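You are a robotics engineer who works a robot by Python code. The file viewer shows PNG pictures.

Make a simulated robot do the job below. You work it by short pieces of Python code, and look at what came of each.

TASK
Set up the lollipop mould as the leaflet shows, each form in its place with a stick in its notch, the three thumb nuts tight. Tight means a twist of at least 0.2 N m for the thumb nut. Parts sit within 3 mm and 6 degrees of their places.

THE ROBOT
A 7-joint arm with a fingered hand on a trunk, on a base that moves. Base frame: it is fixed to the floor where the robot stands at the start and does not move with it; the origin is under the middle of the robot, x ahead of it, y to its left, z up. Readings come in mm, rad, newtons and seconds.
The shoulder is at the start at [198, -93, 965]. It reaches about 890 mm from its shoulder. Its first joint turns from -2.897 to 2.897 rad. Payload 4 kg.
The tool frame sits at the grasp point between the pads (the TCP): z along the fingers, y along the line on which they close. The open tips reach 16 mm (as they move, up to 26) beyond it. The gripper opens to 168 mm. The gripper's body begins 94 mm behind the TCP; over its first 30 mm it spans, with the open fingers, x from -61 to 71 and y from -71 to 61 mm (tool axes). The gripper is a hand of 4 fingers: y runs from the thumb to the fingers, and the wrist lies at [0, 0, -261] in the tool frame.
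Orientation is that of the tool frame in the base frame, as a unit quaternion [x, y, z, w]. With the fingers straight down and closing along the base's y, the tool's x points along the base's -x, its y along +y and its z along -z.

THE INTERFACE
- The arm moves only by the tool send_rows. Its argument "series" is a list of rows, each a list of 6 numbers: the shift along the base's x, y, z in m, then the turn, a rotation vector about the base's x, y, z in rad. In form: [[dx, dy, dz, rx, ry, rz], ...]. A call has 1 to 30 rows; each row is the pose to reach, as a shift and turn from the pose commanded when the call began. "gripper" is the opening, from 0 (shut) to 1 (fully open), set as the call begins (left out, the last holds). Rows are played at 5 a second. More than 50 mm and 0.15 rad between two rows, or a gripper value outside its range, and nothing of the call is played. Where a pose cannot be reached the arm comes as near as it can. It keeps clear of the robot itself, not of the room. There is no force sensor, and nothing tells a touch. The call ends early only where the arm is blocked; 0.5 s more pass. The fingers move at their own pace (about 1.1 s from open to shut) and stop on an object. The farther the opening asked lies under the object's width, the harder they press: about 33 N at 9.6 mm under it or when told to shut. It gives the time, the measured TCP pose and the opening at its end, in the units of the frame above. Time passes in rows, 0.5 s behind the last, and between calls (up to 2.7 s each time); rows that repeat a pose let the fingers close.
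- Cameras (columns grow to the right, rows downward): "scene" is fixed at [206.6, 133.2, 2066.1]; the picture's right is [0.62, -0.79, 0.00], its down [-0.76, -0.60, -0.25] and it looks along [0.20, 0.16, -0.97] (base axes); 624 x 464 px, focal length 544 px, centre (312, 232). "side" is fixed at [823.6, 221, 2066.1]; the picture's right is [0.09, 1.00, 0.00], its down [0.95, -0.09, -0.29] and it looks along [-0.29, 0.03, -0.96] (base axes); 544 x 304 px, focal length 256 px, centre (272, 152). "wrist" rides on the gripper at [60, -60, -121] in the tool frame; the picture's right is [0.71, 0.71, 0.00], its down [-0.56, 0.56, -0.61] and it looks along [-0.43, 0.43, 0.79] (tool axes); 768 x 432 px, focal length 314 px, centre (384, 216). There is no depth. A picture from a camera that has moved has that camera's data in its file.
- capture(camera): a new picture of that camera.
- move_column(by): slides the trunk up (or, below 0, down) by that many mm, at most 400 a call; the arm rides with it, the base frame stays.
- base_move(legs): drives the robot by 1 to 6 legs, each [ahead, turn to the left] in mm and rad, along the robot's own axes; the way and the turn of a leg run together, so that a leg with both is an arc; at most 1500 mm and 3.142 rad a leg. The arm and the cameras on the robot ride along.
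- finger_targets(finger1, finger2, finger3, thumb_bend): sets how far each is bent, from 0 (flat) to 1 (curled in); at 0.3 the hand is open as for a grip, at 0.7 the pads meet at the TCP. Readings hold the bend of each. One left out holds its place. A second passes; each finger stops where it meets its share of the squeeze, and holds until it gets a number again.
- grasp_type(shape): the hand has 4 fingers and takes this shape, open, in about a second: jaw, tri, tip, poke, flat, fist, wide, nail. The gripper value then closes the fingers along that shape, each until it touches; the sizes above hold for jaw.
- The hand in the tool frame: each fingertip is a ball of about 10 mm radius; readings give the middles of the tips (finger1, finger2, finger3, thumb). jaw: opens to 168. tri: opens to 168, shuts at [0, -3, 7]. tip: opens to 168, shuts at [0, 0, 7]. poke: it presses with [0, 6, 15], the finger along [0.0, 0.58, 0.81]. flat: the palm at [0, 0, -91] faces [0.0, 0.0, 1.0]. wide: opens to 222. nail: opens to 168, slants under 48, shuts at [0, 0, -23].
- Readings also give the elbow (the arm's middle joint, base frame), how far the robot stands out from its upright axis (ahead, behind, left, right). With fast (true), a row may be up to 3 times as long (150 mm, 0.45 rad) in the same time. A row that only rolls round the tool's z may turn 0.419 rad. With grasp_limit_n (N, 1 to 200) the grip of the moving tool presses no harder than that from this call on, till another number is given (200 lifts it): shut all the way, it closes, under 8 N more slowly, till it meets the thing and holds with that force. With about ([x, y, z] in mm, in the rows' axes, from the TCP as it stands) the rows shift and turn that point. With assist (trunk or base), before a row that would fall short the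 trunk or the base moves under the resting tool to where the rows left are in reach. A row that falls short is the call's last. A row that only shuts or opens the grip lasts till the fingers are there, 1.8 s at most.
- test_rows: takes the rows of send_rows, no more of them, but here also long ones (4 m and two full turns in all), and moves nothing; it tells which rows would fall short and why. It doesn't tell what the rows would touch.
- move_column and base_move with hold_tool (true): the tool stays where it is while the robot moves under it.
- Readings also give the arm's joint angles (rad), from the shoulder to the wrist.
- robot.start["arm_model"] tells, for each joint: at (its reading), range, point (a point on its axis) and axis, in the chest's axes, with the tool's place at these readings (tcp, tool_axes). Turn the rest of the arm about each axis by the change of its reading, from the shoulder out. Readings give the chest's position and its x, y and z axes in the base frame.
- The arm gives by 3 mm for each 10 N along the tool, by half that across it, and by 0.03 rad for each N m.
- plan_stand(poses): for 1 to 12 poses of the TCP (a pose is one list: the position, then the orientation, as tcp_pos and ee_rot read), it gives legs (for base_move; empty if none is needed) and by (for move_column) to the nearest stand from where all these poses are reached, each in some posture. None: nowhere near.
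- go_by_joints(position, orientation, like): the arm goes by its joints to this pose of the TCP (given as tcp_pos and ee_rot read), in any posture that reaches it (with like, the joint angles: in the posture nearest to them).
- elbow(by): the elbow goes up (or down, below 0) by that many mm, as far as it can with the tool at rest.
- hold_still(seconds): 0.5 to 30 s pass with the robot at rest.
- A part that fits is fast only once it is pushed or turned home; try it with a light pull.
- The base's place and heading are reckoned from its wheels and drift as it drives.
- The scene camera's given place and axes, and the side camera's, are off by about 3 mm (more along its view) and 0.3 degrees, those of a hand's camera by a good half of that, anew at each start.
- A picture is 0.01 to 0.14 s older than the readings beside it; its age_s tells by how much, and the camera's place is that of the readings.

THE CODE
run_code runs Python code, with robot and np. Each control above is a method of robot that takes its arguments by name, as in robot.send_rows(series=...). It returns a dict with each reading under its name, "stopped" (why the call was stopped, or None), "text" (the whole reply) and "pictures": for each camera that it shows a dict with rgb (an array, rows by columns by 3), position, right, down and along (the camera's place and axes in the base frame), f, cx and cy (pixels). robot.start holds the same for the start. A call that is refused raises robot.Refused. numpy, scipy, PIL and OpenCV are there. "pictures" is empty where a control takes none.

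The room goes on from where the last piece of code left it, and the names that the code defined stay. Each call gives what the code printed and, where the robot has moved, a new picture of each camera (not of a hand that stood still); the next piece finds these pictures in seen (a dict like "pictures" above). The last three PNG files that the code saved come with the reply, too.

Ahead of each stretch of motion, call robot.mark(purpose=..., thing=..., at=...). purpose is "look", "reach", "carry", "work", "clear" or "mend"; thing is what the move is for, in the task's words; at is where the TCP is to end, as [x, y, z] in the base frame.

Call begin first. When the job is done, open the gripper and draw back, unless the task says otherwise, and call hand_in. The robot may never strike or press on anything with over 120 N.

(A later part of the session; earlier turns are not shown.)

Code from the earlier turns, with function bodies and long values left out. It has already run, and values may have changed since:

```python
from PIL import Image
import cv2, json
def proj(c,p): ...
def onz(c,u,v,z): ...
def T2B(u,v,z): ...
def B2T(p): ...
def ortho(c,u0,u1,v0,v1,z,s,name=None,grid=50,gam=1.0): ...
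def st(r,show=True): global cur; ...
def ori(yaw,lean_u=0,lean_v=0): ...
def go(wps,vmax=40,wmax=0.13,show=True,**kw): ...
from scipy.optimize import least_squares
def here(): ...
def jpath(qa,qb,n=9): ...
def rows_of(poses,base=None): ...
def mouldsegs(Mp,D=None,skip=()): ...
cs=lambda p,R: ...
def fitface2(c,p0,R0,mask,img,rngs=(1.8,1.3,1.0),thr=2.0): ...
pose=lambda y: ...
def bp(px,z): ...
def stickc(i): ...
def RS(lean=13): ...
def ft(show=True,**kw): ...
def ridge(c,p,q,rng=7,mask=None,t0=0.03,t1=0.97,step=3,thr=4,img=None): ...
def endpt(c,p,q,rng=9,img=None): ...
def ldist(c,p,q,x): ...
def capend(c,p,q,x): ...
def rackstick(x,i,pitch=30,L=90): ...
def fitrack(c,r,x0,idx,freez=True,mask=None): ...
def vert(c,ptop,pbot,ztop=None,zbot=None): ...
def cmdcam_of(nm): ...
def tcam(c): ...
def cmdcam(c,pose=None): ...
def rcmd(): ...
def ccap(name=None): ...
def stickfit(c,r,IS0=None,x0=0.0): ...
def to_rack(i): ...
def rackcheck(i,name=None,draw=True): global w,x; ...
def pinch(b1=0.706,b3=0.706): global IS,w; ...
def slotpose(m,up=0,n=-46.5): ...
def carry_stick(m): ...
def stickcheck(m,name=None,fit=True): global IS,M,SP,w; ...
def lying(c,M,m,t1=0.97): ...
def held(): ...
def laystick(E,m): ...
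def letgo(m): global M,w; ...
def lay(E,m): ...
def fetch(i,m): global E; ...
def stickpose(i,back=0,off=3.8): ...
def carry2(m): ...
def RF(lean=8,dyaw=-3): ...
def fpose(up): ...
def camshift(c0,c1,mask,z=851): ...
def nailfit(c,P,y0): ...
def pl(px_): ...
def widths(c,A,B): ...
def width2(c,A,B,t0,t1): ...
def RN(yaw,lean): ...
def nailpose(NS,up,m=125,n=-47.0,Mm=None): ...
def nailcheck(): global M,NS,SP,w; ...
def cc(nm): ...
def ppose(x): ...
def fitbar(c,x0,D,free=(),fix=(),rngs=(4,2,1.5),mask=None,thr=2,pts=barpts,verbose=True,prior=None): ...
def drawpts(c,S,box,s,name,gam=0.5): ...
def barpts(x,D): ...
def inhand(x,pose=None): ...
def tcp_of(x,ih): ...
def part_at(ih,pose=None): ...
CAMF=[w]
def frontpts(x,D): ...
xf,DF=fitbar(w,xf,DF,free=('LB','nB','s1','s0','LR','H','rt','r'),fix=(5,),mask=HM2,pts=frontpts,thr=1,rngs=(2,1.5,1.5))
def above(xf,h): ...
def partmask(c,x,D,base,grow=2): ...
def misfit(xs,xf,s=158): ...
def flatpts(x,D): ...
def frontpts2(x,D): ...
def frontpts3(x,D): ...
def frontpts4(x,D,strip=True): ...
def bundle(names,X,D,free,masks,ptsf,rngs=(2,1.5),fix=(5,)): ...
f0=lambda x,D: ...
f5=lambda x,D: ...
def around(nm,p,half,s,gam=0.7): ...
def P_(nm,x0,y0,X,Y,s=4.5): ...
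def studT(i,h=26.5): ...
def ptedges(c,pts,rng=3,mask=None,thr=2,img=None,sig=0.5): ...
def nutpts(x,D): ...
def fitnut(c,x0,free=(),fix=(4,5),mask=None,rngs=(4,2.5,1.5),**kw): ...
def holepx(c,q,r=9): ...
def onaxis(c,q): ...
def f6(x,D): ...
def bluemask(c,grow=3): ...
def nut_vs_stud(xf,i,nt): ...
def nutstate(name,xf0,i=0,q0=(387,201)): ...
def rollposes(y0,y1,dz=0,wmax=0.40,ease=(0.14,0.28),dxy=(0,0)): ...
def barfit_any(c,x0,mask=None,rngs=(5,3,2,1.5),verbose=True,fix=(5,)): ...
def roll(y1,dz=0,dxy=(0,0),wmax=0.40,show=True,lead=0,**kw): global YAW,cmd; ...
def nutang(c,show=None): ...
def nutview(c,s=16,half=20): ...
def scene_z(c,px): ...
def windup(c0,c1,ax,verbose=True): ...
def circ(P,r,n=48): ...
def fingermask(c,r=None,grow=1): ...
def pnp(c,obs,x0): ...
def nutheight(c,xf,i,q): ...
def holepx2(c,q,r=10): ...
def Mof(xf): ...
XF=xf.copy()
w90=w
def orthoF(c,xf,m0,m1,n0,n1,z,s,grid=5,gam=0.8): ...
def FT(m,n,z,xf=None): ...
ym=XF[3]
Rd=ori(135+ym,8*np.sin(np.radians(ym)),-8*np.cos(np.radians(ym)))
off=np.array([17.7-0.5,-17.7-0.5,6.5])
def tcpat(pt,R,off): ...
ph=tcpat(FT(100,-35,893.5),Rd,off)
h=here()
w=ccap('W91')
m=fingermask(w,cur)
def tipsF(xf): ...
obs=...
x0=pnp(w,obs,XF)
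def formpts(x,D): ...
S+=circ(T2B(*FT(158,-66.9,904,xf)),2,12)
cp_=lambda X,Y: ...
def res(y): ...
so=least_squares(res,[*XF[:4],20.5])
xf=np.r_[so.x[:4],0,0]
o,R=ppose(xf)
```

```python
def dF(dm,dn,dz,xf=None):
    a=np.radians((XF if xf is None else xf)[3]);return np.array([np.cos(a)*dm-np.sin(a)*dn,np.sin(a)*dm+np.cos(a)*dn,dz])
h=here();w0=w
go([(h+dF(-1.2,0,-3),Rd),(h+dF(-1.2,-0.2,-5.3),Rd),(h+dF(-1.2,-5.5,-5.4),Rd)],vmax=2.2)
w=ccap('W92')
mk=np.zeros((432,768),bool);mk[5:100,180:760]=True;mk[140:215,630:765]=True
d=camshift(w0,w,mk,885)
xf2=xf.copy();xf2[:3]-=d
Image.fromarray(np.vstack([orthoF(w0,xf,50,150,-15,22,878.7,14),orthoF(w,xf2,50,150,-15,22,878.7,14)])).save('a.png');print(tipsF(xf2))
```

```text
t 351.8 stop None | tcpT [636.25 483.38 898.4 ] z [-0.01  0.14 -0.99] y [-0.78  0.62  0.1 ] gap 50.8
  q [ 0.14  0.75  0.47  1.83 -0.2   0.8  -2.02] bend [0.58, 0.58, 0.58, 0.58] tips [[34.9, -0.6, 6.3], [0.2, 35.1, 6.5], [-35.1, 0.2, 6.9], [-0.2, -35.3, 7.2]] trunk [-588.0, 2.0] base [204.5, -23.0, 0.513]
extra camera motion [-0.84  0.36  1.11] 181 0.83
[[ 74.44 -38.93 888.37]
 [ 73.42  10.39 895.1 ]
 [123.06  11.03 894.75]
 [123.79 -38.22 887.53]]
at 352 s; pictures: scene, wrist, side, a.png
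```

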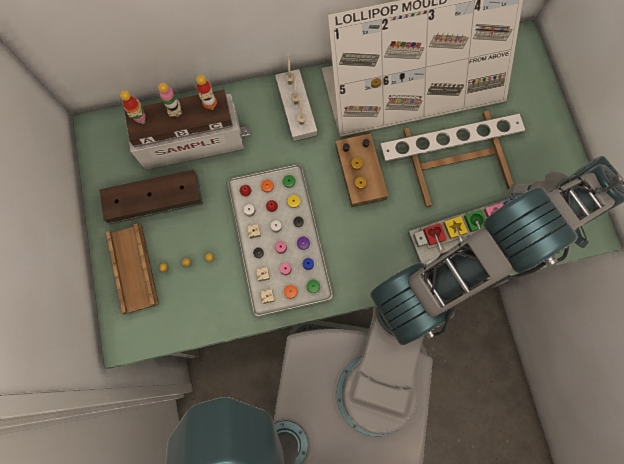

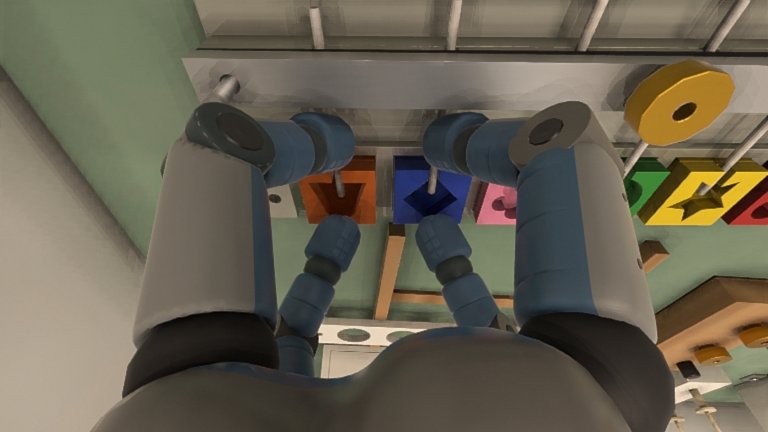

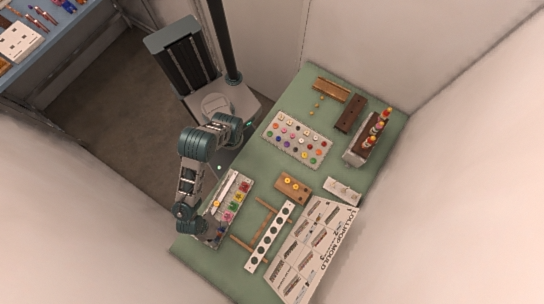

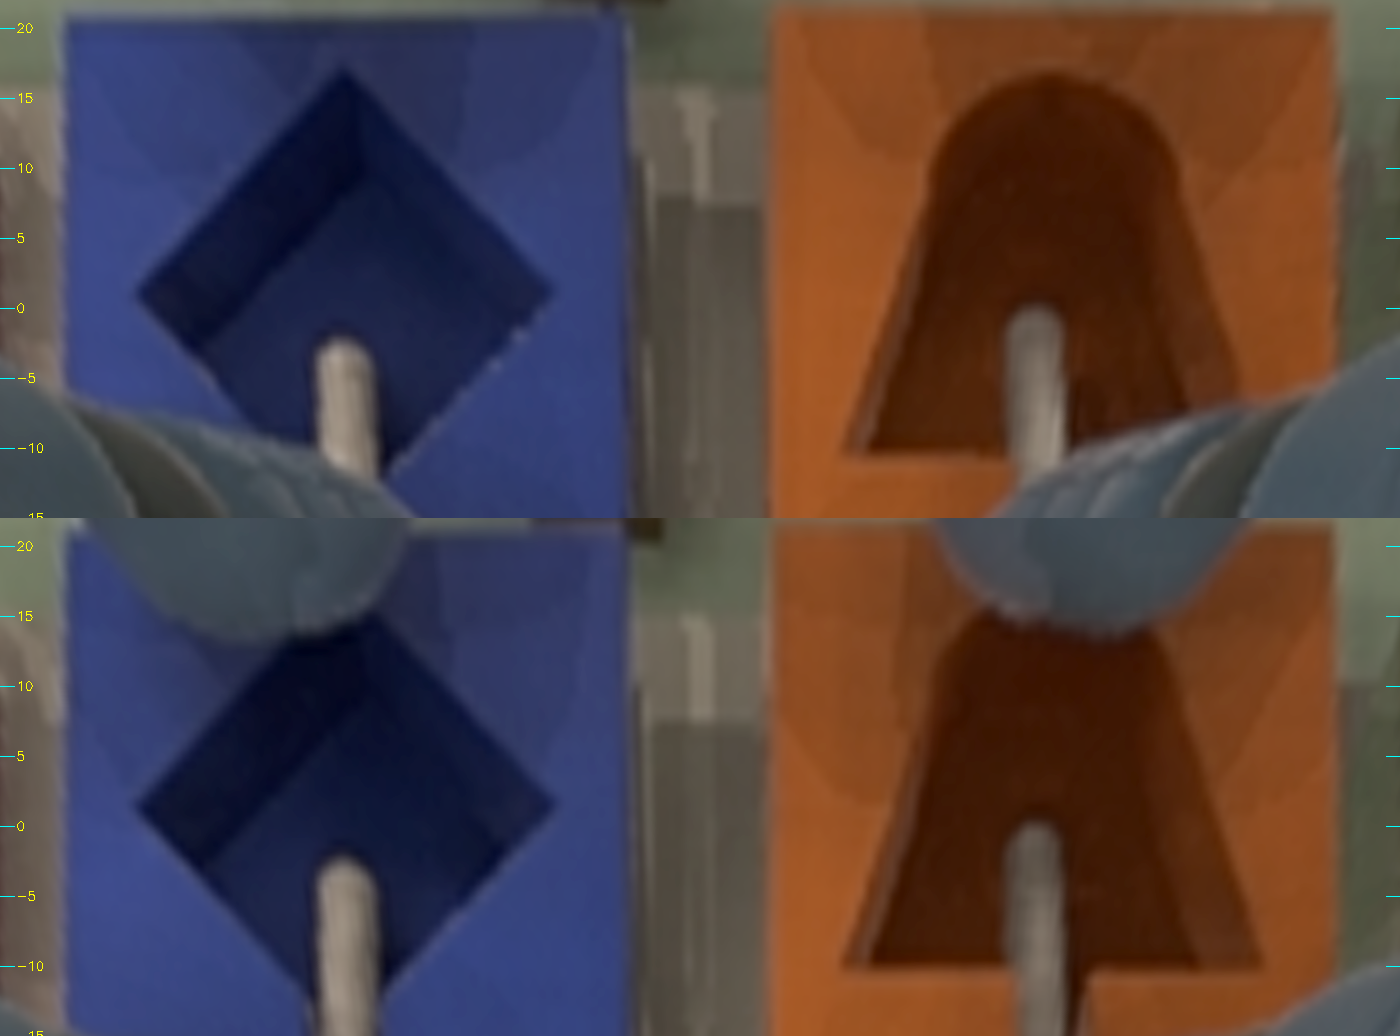

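```python
h=here();w0=w
go([(h+dF(0.4,0.3,-2.2),Rd),(h+dF(0.4,-4.3,-2.3),Rd)],vmax=2)
w=ccap('W93')
def regis(c0,c1,xf):
    "mould pose in c1 from tracked points on the forms' tops"
    mk=np.zeros((432,768),np.uint8);o,R=ppose(xf)
    for m in range(-125,126,50):
        cv2.fillConvexPoly(mk,np.round(proj(c0,np.array([o+R@[m+a,66.9+b,2.5] for a,b in[(-23,-20),(23,-20),(23,23),(-23,23)]]))).astype(np.int32),1)
    return mk
Image.fromarray(np.vstack([orthoF(w0,xf2,50,150,-15,22,878.7,14),orthoF(w,xf2,50,150,-15,22,878.7,14)])).save('a.png')
Image.fromarray(w['rgb']).resize((1536,864),Image.LANCZOS).save('b.png')
```

```text
t 354.7 stop None | tcpT [637.75 479.69 898.5 ] z [-0.01  0.14 -0.99] y [-0.78  0.62  0.09] gap 50.4
  q [ 0.15  0.75  0.47  1.83 -0.2   0.8  -2.02] bend [0.58, 0.58, 0.58, 0.58] tips [[33.5, -0.3, 7.2], [0.2, 35.1, 6.5], [-35.1, 0.2, 6.9], [-0.2, -35.3, 7.2]] trunk [-588.0, 2.0] base [204.5, -23.0, 0.513]
at 355 s; pictures: scene, wrist, side, a.png, b.png
```

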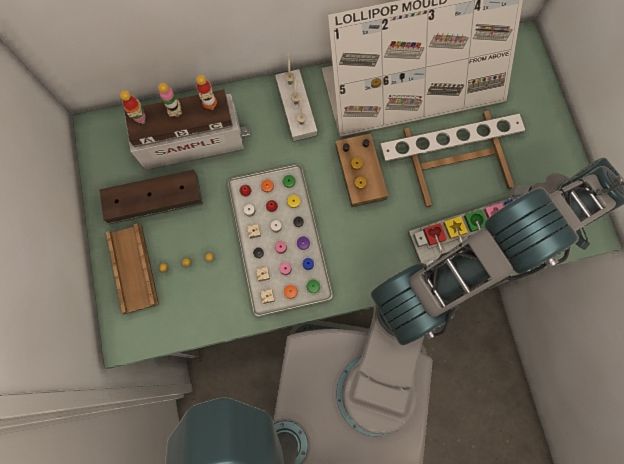

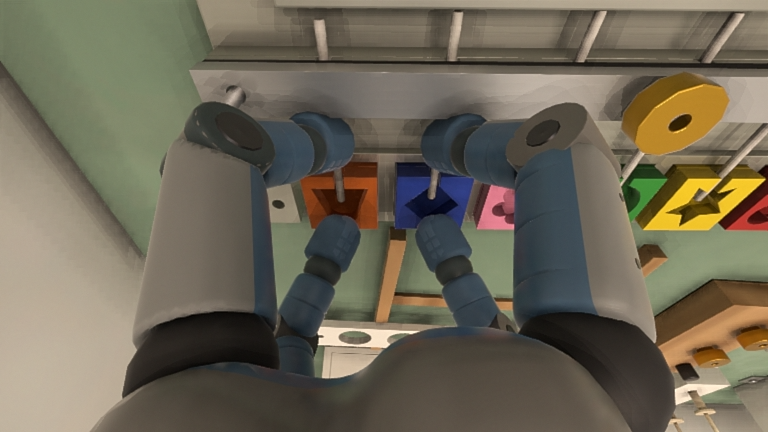

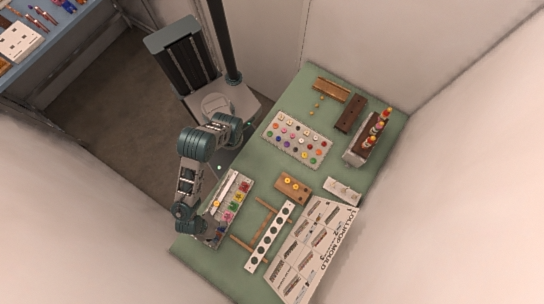

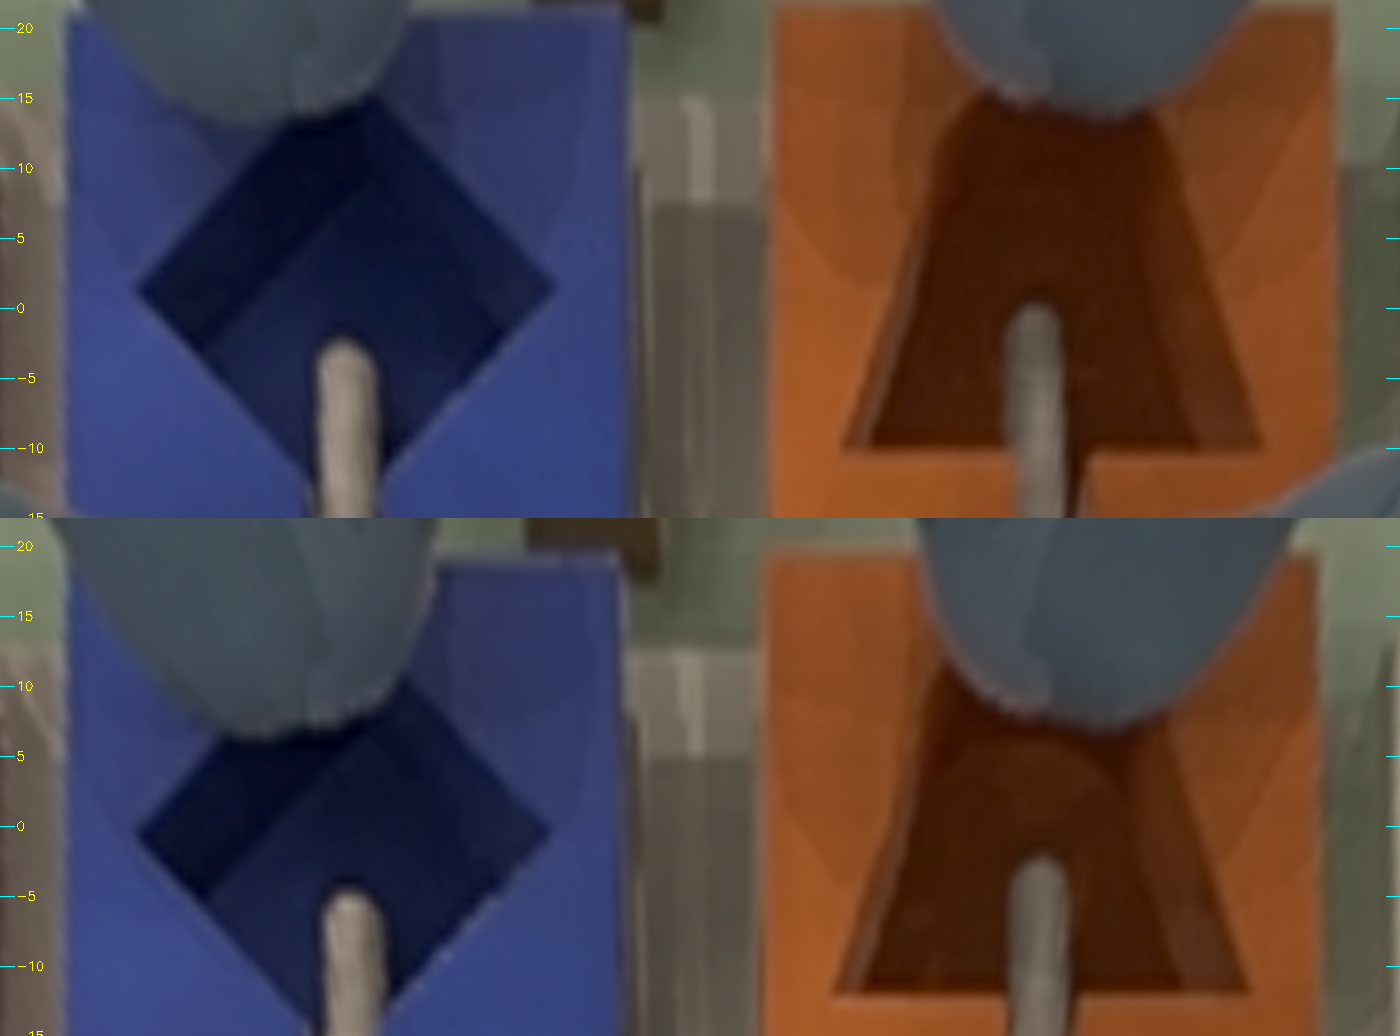

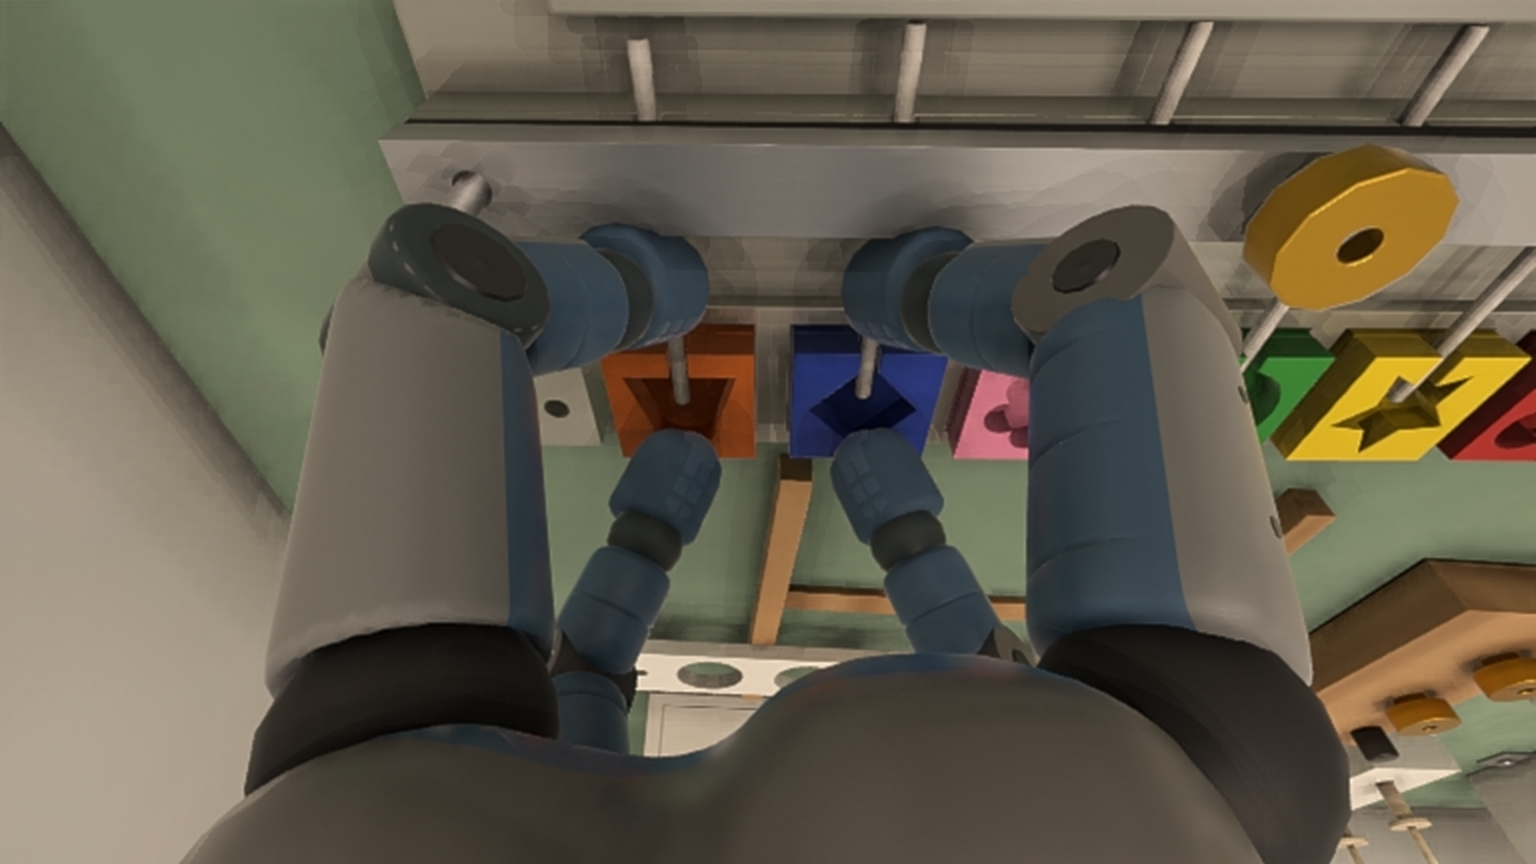

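```python
XR=xf.copy();XR[:3]=[545.2,420.9,878.2];XR[3]=6.1
Rp_=ori(96.3,-3*np.sin(np.radians(ym)),3*np.cos(np.radians(ym)));offp=np.array([-.5,-.5,7.])
ph=tcpat(FT(124.6,-36.5,891,XR),Rp_,offp);print(ph)
h=here()
go([(h+dF(0,2,9),Rd),(h+dF(4,2,27),ori(138,.5,-5)),(ph*[1,1,0]+[0,0,929],Rp_)],vmax=22)
ft(finger1=0.655,finger3=0.655,finger2=0,thumb_bend=0)
go([(ph+[0,0,16],Rp_),(ph,Rp_)],vmax=9)
w=ccap('W94');Image.fromarray(w['rgb']).resize((1536,864),Image.LANCZOS).save('a.png')
```

```text
[665.27 465.17 898.66]
t 357.1 stop None | tcpT [664.26 466.87 928.8 ] z [ 0.01 -0.06 -1.  ] y [-0.11  0.99 -0.06] gap 50.2
  q [ 0.11  0.68  0.53  1.6   0.1   1.02 -1.36] bend [0.58, 0.58, 0.58, 0.58] tips [[35.3, -0.1, 7.7], [0.2, 35.1, 6.5], [-35.1, 0.2, 6.9], [-0.2, -35.3, 7.2]] trunk [-588.0, 2.0] base [204.5, -23.0, 0.513]
t 358.4 stop None | tcpT [664.39 466.71 928.9 ] z [ 0.01 -0.06 -1.  ] y [-0.11  0.99 -0.06] gap 111.0
  q [ 0.11  0.68  0.53  1.6   0.1   1.02 -1.36] bend [0.65, 0.31, 0.65, 0.06] tips [[20.0, 0.0, 6.0], [-0.1, 91.3, 3.7], [-20.9, -0.3, 6.8], [-0.1, -123.3, -12.2]] trunk [-588.0, 2.0] base [204.5, -23.0, 0.513]
t 359.9 stop None | tcpT [664.59 465.84 898.6 ] z [ 0.01 -0.06 -1.  ] y [-0.11  0.99 -0.06] gap 114.5
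  q [ 0.11  0.69  0.58  1.63  0.09  0.94 -1.35] bend [0.65, 0.0, 0.65, 0.0] tips [[20.0, 0.0, 6.0], [-0.5, 125.7, -15.6], [-20.9, -0.3, 6.8], [-0.2, -126.3, -15.5]] trunk [-588.0, 2.0] base [204.5, -23.0, 0.513]
at 360 s; pictures: scene, wrist, side, a.png
```

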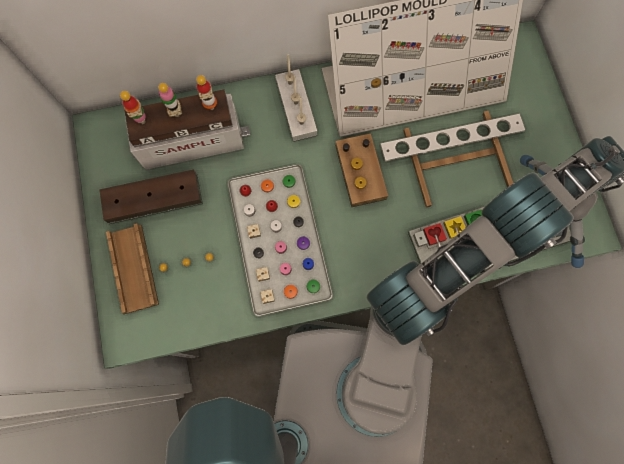

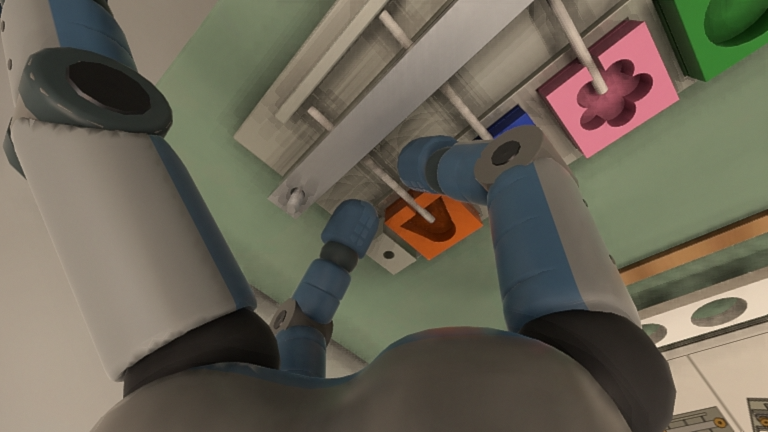

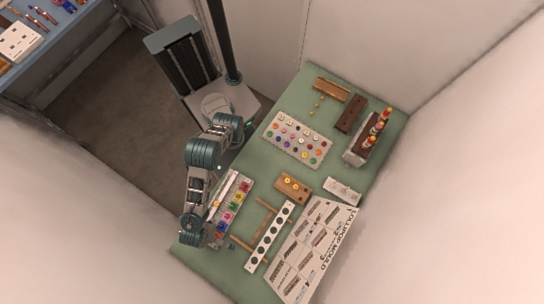

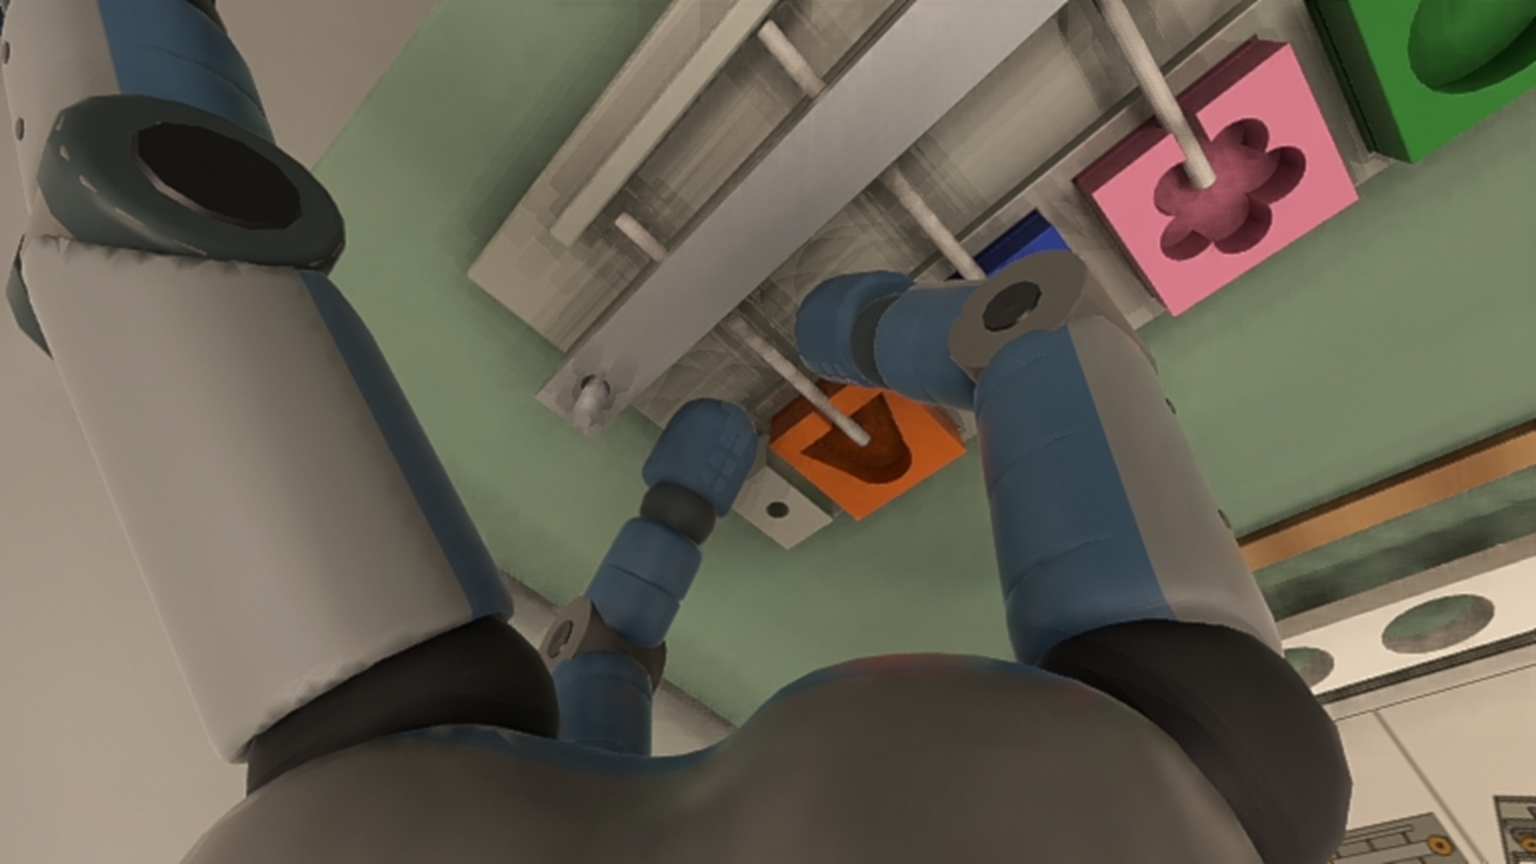

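```python
def formpts(x,D):
    o,R=ppose(x);e=np.eye(3);S=[];add=lambda p,t,i,sg,tag:S.append((o+R@np.array(p,float),R@np.array(t,float),R@np.array(i,float),sg,tag));cp=R.T@(CAMF[0]['position']-o);h=D.get('fh',20)
    for m in range(-125,126,50):
        for a in np.linspace(-17,17,8):
            add((m+a,66.9+h,2.5),e[0],-e[1],0,'formback');add((m+a,66.9-h,2.5),e[0],e[1],0,'formfront')
            for s in(-1,1): add((m+s*h,66.9+a,2.5),e[1],-s*e[0],0,'formside')
    return S
f7=lambda x,D:[s for s in f6(x,D) if s[4] not in('near','end')]+formpts(x,D)
CAMF[0]=w;m=fingermask(w,cur,2)
obs=[((388.5,254.8),(160,66.8,2.7)),((234,137),(174,-42.1,-15.1)),((429,259.5),(145,86.9,2.5)),((587.5,157.5),(45,86.9,2.5)),((679.5,99.5),(5,86.9,2.5))]
x0=pnp(w,obs,XR)
xf,_=fitbar(w,x0,DF,mask=m,pts=f7,thr=1.5,rngs=(2,1.5));print(tipsF(xf)[[0,2]])
im=orthoF(w,xf,105,145,-101,10,876.7,10);Image.fromarray(np.rot90(im)).save('a.png')
drawpts(w,f7(xf,DF),(220,0,768,290),3,'b.png',0.8);
```

```text
[545.39 422.09 876.81   6.  ] [ 0.8 -0.5 -0.5  0.  -0.1  0.   0.   0.6 -0.1 -0.2]
part [545.53 421.81 876.85   6.01   0.29   0.21] {} n 138 med 0.16 {np.str_('baseend'): (14, 0.03), np.str_('basefront'): (15, 0.0), np.str_('formback'): (19, 0.13), np.str_('formfront'): (10, 0.45), np.str_('formside'): (26, 0.02), np.str_('posthole'): (15, 0.16), np.str_('postout'): (7, -0.03), np.str_('stop0'): (15, -0.08), np.str_('stop1'): (13, -0.4), np.str_('top'): (4, 1.28)}
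[[104.21 -37.17 892.7 ]
 [145.11 -37.3  891.71]]
at 360 s; pictures: a.png, b.png
```

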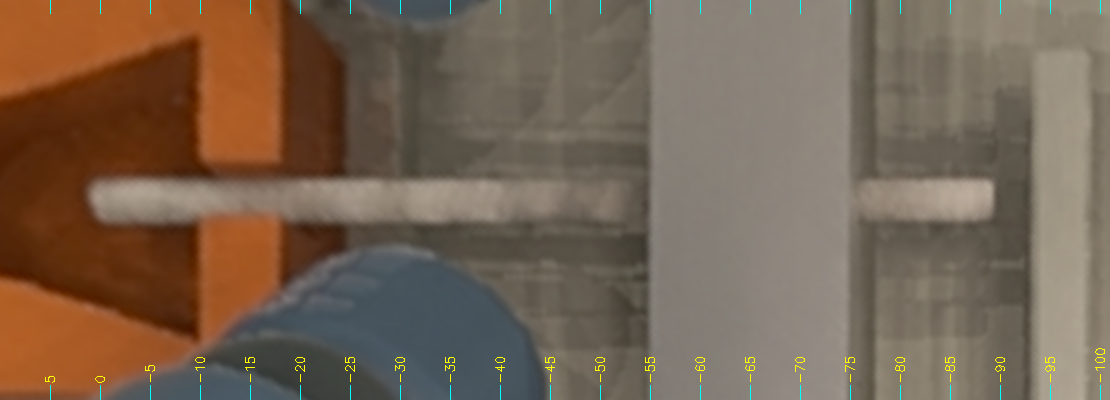

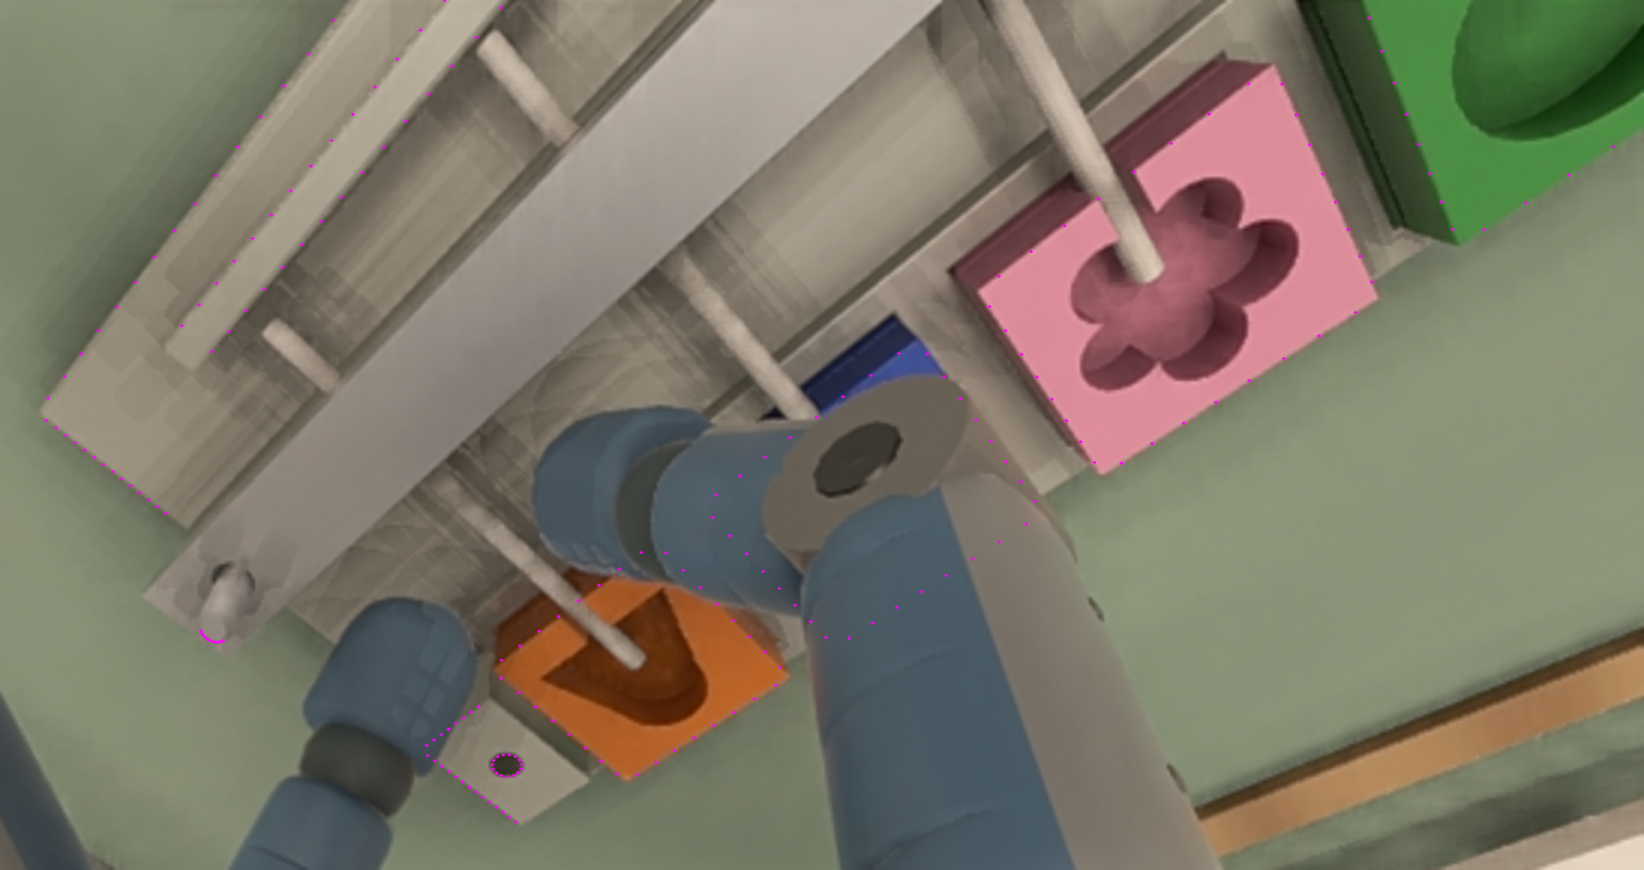

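```python
h=here()
go([(h+dF(.3,-.7,-8),Rp_),(h+dF(.3,-.7,-16.3),Rp_)],vmax=6)
ft(finger1=0.725,finger3=0.725)
w=ccap('W95');CAMF[0]=w;m=fingermask(w,cur,2)
xf,_=fitbar(w,xf,DF,mask=m,pts=f7,thr=1.5,rngs=(3,2,1.5));print(tipsF(xf)[[0,2]])
im=orthoF(w,xf,105,145,-101,10,876.7,10);Image.fromarray(np.rot90(im)).save('a.png')
```

```text
t 361.2 stop None | tcpT [665.77 464.74 881.4 ] z [ 0.01 -0.06 -1.  ] y [-0.11  0.99 -0.06] gap 114.5
  q [ 0.11  0.69  0.62  1.64  0.08  0.9  -1.34] bend [0.65, 0.0, 0.65, 0.0] tips [[20.0, 0.0, 6.0], [-0.5, 125.7, -15.6], [-20.9, -0.3, 6.8], [-0.2, -126.3, -15.5]] trunk [-588.0, 2.0] base [204.5, -23.0, 0.513]
t 362.5 stop None | tcpT [663.92 464.77 882.7 ] z [ 0.01 -0.06 -1.  ] y [-0.11  0.99 -0.06] gap 113.3
  q [ 0.11  0.69  0.61  1.64  0.08  0.9  -1.34] bend [0.71, 0.0, 0.7, 0.0] tips [[8.2, 0.9, 6.3], [-0.5, 125.7, -15.6], [-8.8, -0.4, 6.4], [-0.2, -126.3, -15.5]] trunk [-588.0, 2.0] base [204.5, -23.0, 0.513]
part [545.41 421.08 876.87   5.98   0.19   0.17] {} n 138 med 0.17 {np.str_('baseend'): (14, 0.07), np.str_('basefront'): (15, -0.01), np.str_('formback'): (13, 0.12), np.str_('formfront'): (8, 0.51), np.str_('formside'): (30, 0.19), np.str_('posthole'): (14, 0.14), np.str_('postout'): (6, 0.0), np.str_('stop0'): (15, -0.05), np.str_('stop1'): (13, -0.46), np.str_('top'): (10, -0.21)}
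[[116.4  -36.21 876.2 ]
 [133.41 -37.42 876.12]]
at 362 s; pictures: scene, wrist, side, a.png
```

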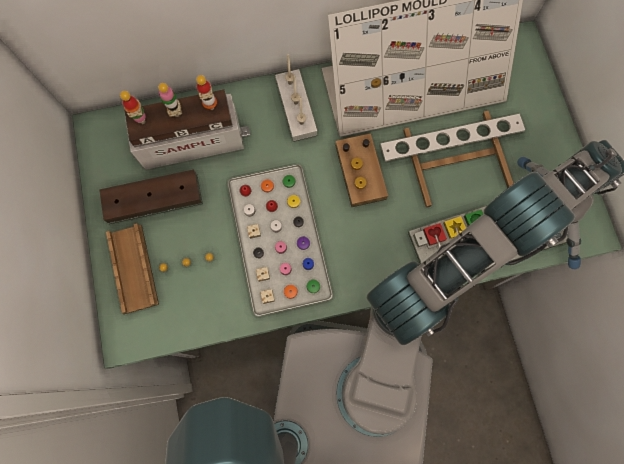

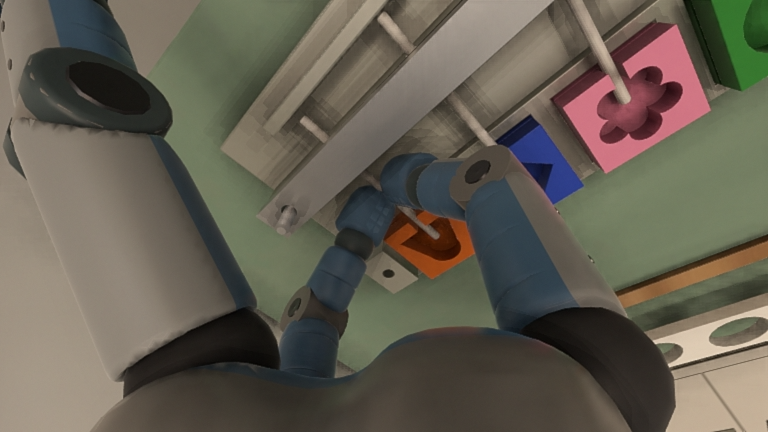

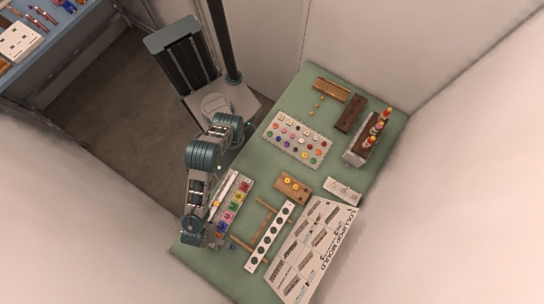

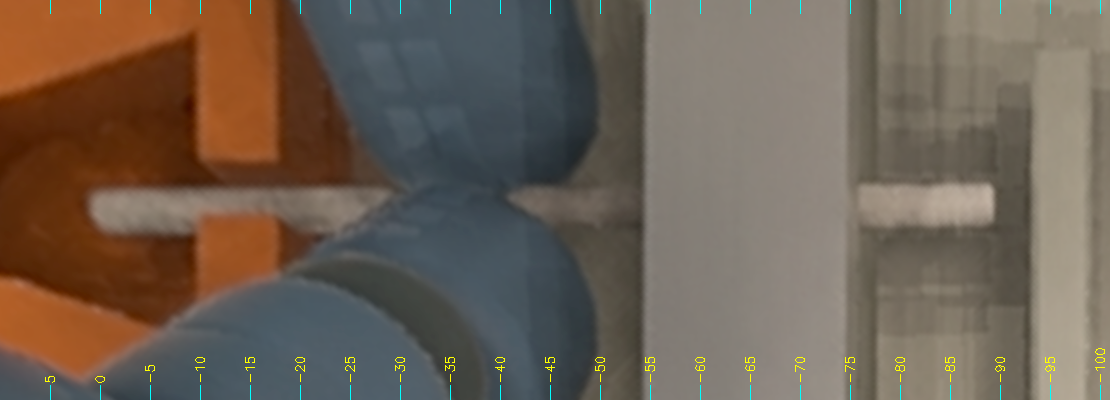

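```python
h=here()
go([(h+dF(0.1,-3.6,0),Rp_)],vmax=1.5)
w=ccap('W96');CAMF[0]=w;m=fingermask(w,cur,2)
xf,_=fitbar(w,xf,DF,mask=m,pts=f7,thr=1.5,rngs=(3,2,1.5));print(tipsF(xf)[[0,2]])
im=orthoF(w,xf,105,145,-101,10,876.7,10);Image.fromarray(np.rot90(im)).save('a.png')
```

```text
t 363.8 stop None | tcpT [664.88 462.05 882.2 ] z [ 0.01 -0.06 -1.  ] y [-0.11  0.99 -0.06] gap 113.3
  q [ 0.12  0.69  0.61  1.64  0.08  0.9  -1.35] bend [0.71, 0.0, 0.7, 0.0] tips [[8.0, -1.3, 6.0], [-0.5, 125.7, -15.6], [-8.8, -0.4, 6.4], [-0.2, -126.3, -15.5]] trunk [-588.0, 2.0] base [204.5, -23.0, 0.513]
part [545.2  420.38 876.84   5.98   0.23   0.17] {} n 143 med 0.19 {np.str_('baseend'): (14, 0.16), np.str_('basefront'): (15, 0.03), np.str_('formback'): (13, 0.19), np.str_('formfront'): (9, 0.43), np.str_('formside'): (31, 0.15), np.str_('posthole'): (15, 0.16), np.str_('postout'): (8, -0.03), np.str_('stop0'): (15, -0.07), np.str_('stop1'): (14, -0.6), np.str_('top'): (9, -0.19)}
[[117.03 -41.31 876.57]
 [133.82 -40.35 876.06]]
at 364 s; pictures: scene, wrist, side, a.png
```

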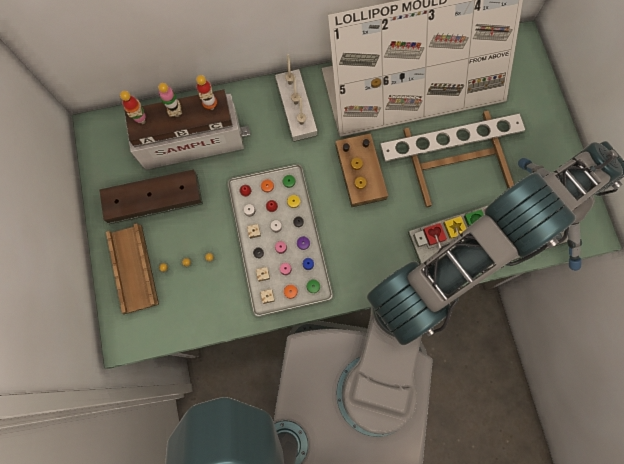

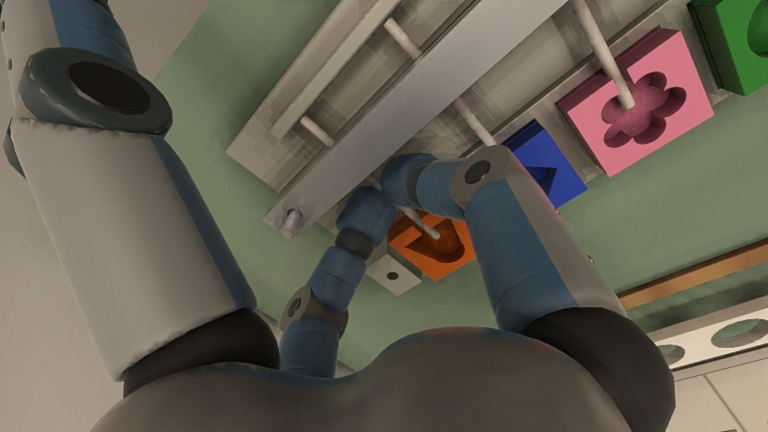

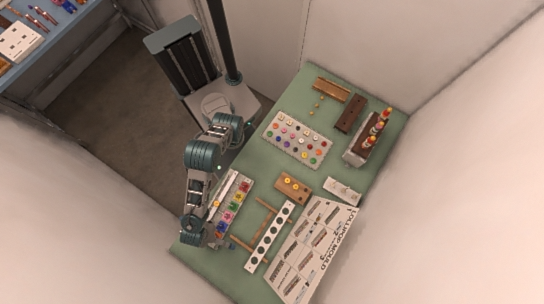

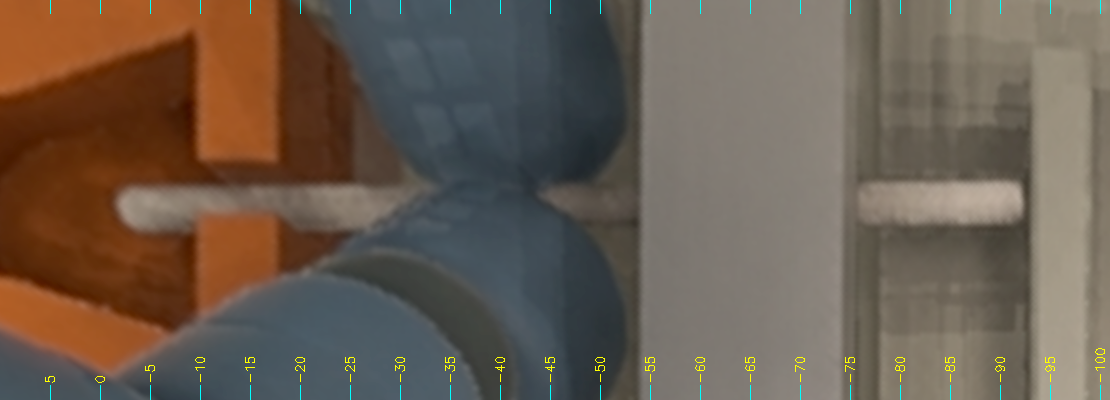

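```python
xn,_=fitnut(w90,[*B2T(onz(w90,*holepx2(w90,(384.5,194.5)),908.2)),0,0,0],fix=(2,4,5),rngs=(2,1.5))
ortho(w90,xn[0]-18,xn[0]+18,xn[1]-18,xn[1]+18,908.2,16,'b.png',grid=0,gam=0.7)
robot.mark(purpose='clear',thing='stick',at=T2B(*(here()+[0,0,48])).tolist())
ft(finger1=0.655,finger3=0.655)
h=here()
go([(h+dF(0,1.5,14),Rp_),(h+dF(-5,0,50),ori(100))],vmax=22)
w=ccap('W97');Image.fromarray(w['rgb']).resize((1536,864),Image.LANCZOS).save('a.png')
```

```text
part [545.65 422.05 908.2   -4.51   0.     0.  ] {} n 71 med 0.29 {np.str_('hole'): (24, 0.12), np.str_('low'): (23, -0.01), np.str_('top'): (24, 0.66)}
t 364.6 stop None | tcpT [665.39 461.44 882.7 ] z [ 0.01 -0.06 -1.  ] y [-0.11  0.99 -0.06] gap 114.9
  q [ 0.12  0.69  0.61  1.64  0.08  0.9  -1.35] bend [0.65, 0.0, 0.65, 0.0] tips [[20.2, 0.1, 5.9], [-0.5, 125.7, -15.6], [-19.7, -0.2, 6.3], [-0.2, -126.3, -15.5]] trunk [-588.0, 2.0] base [204.5, -23.0, 0.513]
t 365.9 stop None | tcpT [660.75 461.23 933.3 ] z [-0. -0. -1.] y [-0.18  0.98 -0.  ] gap 114.9
  q [ 0.14  0.71  0.49  1.66  0.    1.   -1.39] bend [0.65, 0.0, 0.65, 0.0] tips [[20.4, 0.2, 6.4], [-0.5, 125.7, -15.6], [-20.1, 0.0, 7.1], [-0.2, -126.3, -15.5]] trunk [-588.0, 2.0] base [204.5, -23.0, 0.513]
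at 366 s; pictures: scene, wrist, side, b.png, a.png
```

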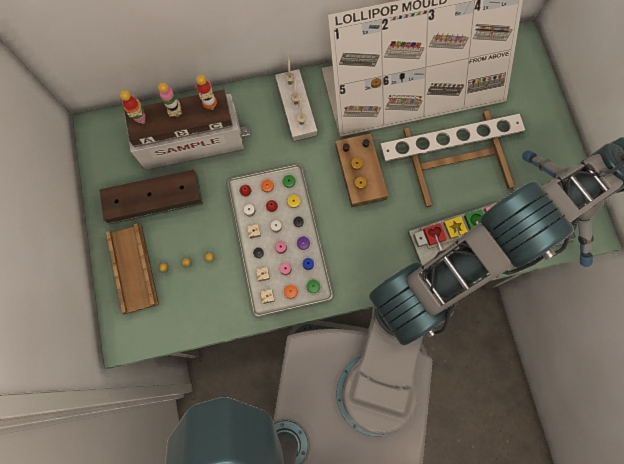

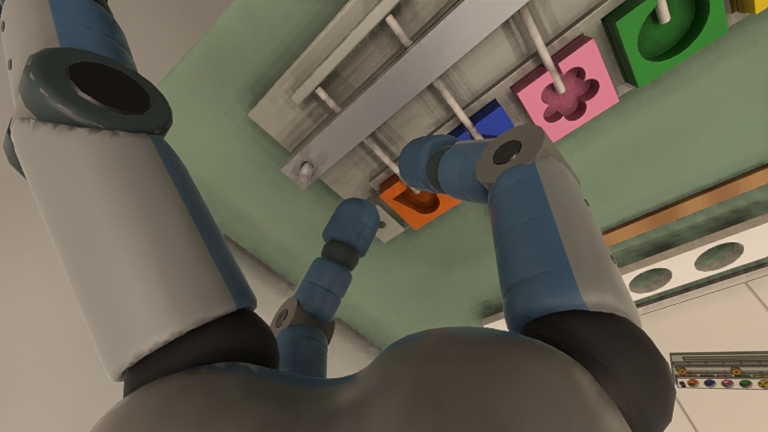

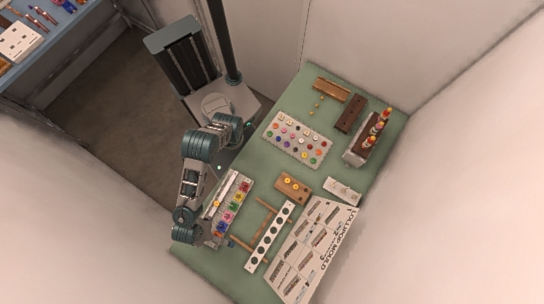

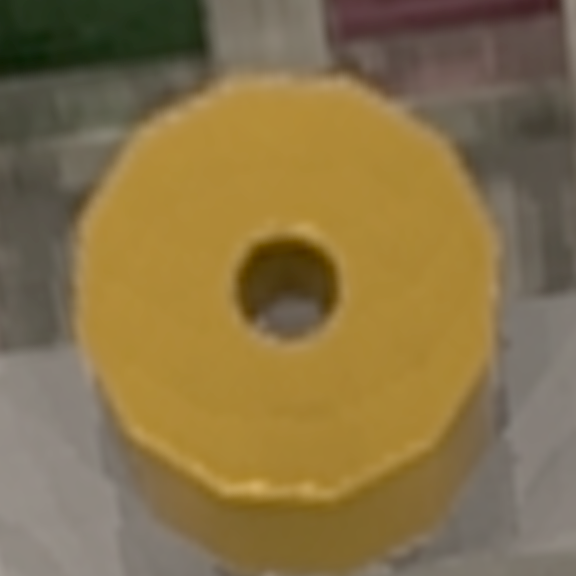

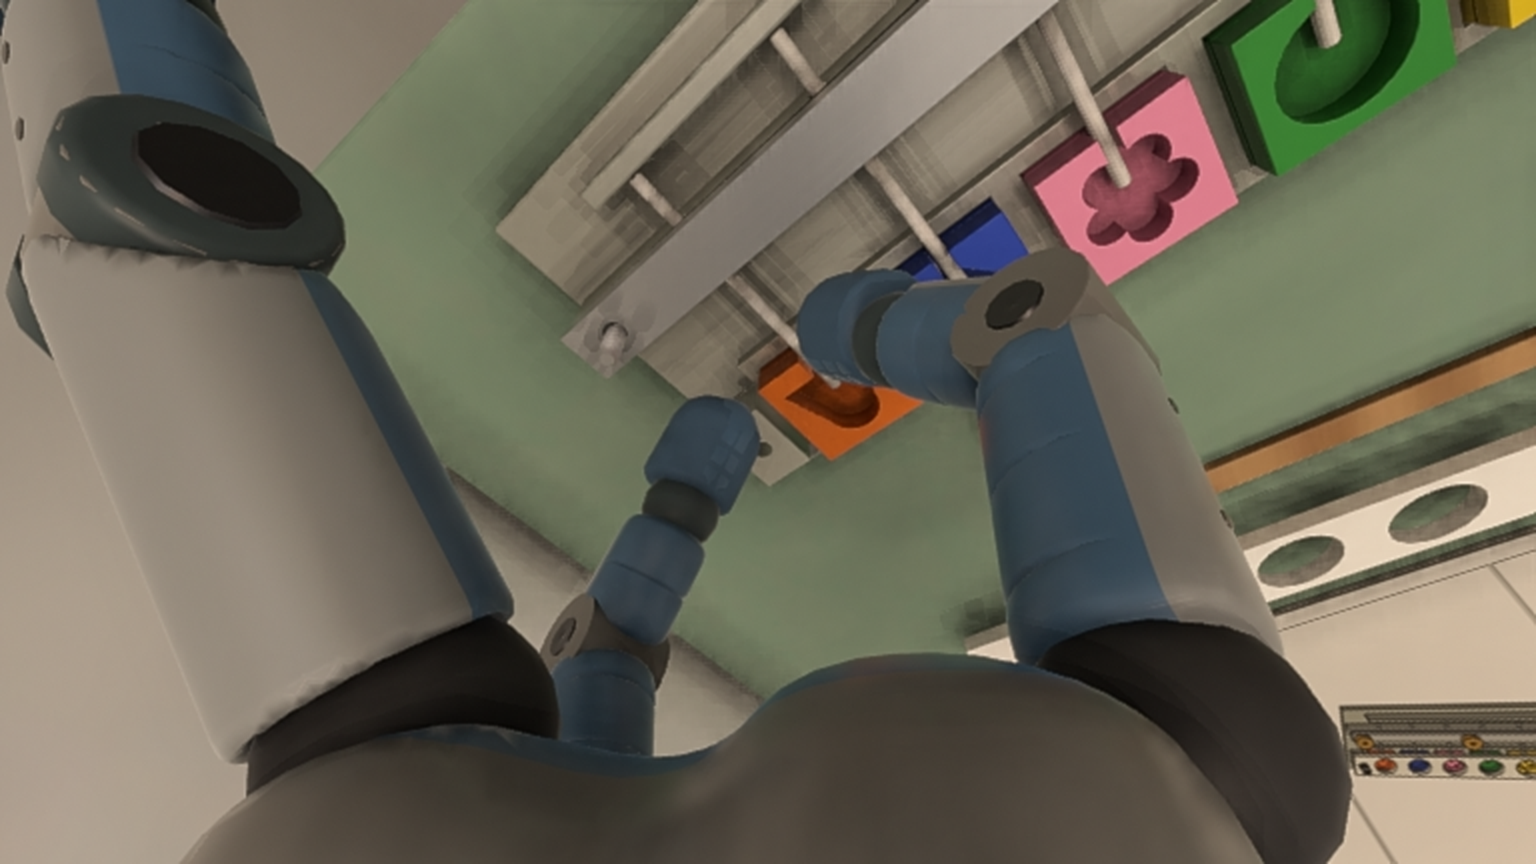

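```python
robot.mark(purpose='reach',thing='thumb nut',at=T2B(544.3,421.9,910).tolist())
h=here()
go([(np.array([640,452,941]),ori(110)),(np.array([556,424,940]),ori(144)),(np.array([544.3,421.9,927]),ori(147.5)),(np.array([544.3,421.9,914]),ori(147.5))],vmax=16,wmax=0.1,gripper=0.235);YAW=147.5
def look_nut(name,xf0,i=0):
    w=ccap(name);CAMF[0]=w;m=fingermask(w,cur,1);m[160:240,352:420]=True
    xf,_=fitbar(w,xf0,DF,mask=m,pts=f7,thr=1,rngs=(4,3,2,1.5),verbose=False);o,R=ppose(xf)
    q=holepx2(w,proj(w,o+R@[158*i,0,30]));hn=nutheight(w,xf,i,q)
    ax=R.T@(cmd[0]+cmd[1]@[-.65,-.65,0]-o)-[158*i,0,13.5];print('mould',xf.round(2),'hand axis off stud, height over bar',ax.round(2));return w,xf,ax,hn
w,xf,ax,hn=look_nut('W98',XF)
Image.fromarray(w['rgb']).resize((1536,864),Image.LANCZOS).save('a.png');Image.fromarray(nutview(w)).save('b.png')
```

```text
t 368.8 stop None | tcpT [542.85 422.74 915.1 ] z [ 0.  0. -1.] y [-0.84  0.54  0.  ] gap 39.3
  q [ 0.03  0.85  0.16  2.21 -0.    0.77 -2.24] bend [0.61, 0.6, 0.61, 0.61] tips [[29.0, 0.3, 6.8], [-0.2, 30.9, 6.4], [-29.3, 0.0, 6.9], [-0.6, -28.8, 7.2]] trunk [-588.0, 2.0] base [204.5, -23.0, 0.513]
nut top over rail 30.44, over bar 16.94, miss 0.00
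mould [545.69 421.11 876.42   6.17  -0.02  -0.12] hand axis off stud, height over bar [-0.39  0.96 24.08]
at 369 s; pictures: scene, wrist, side, a.png, b.png
```

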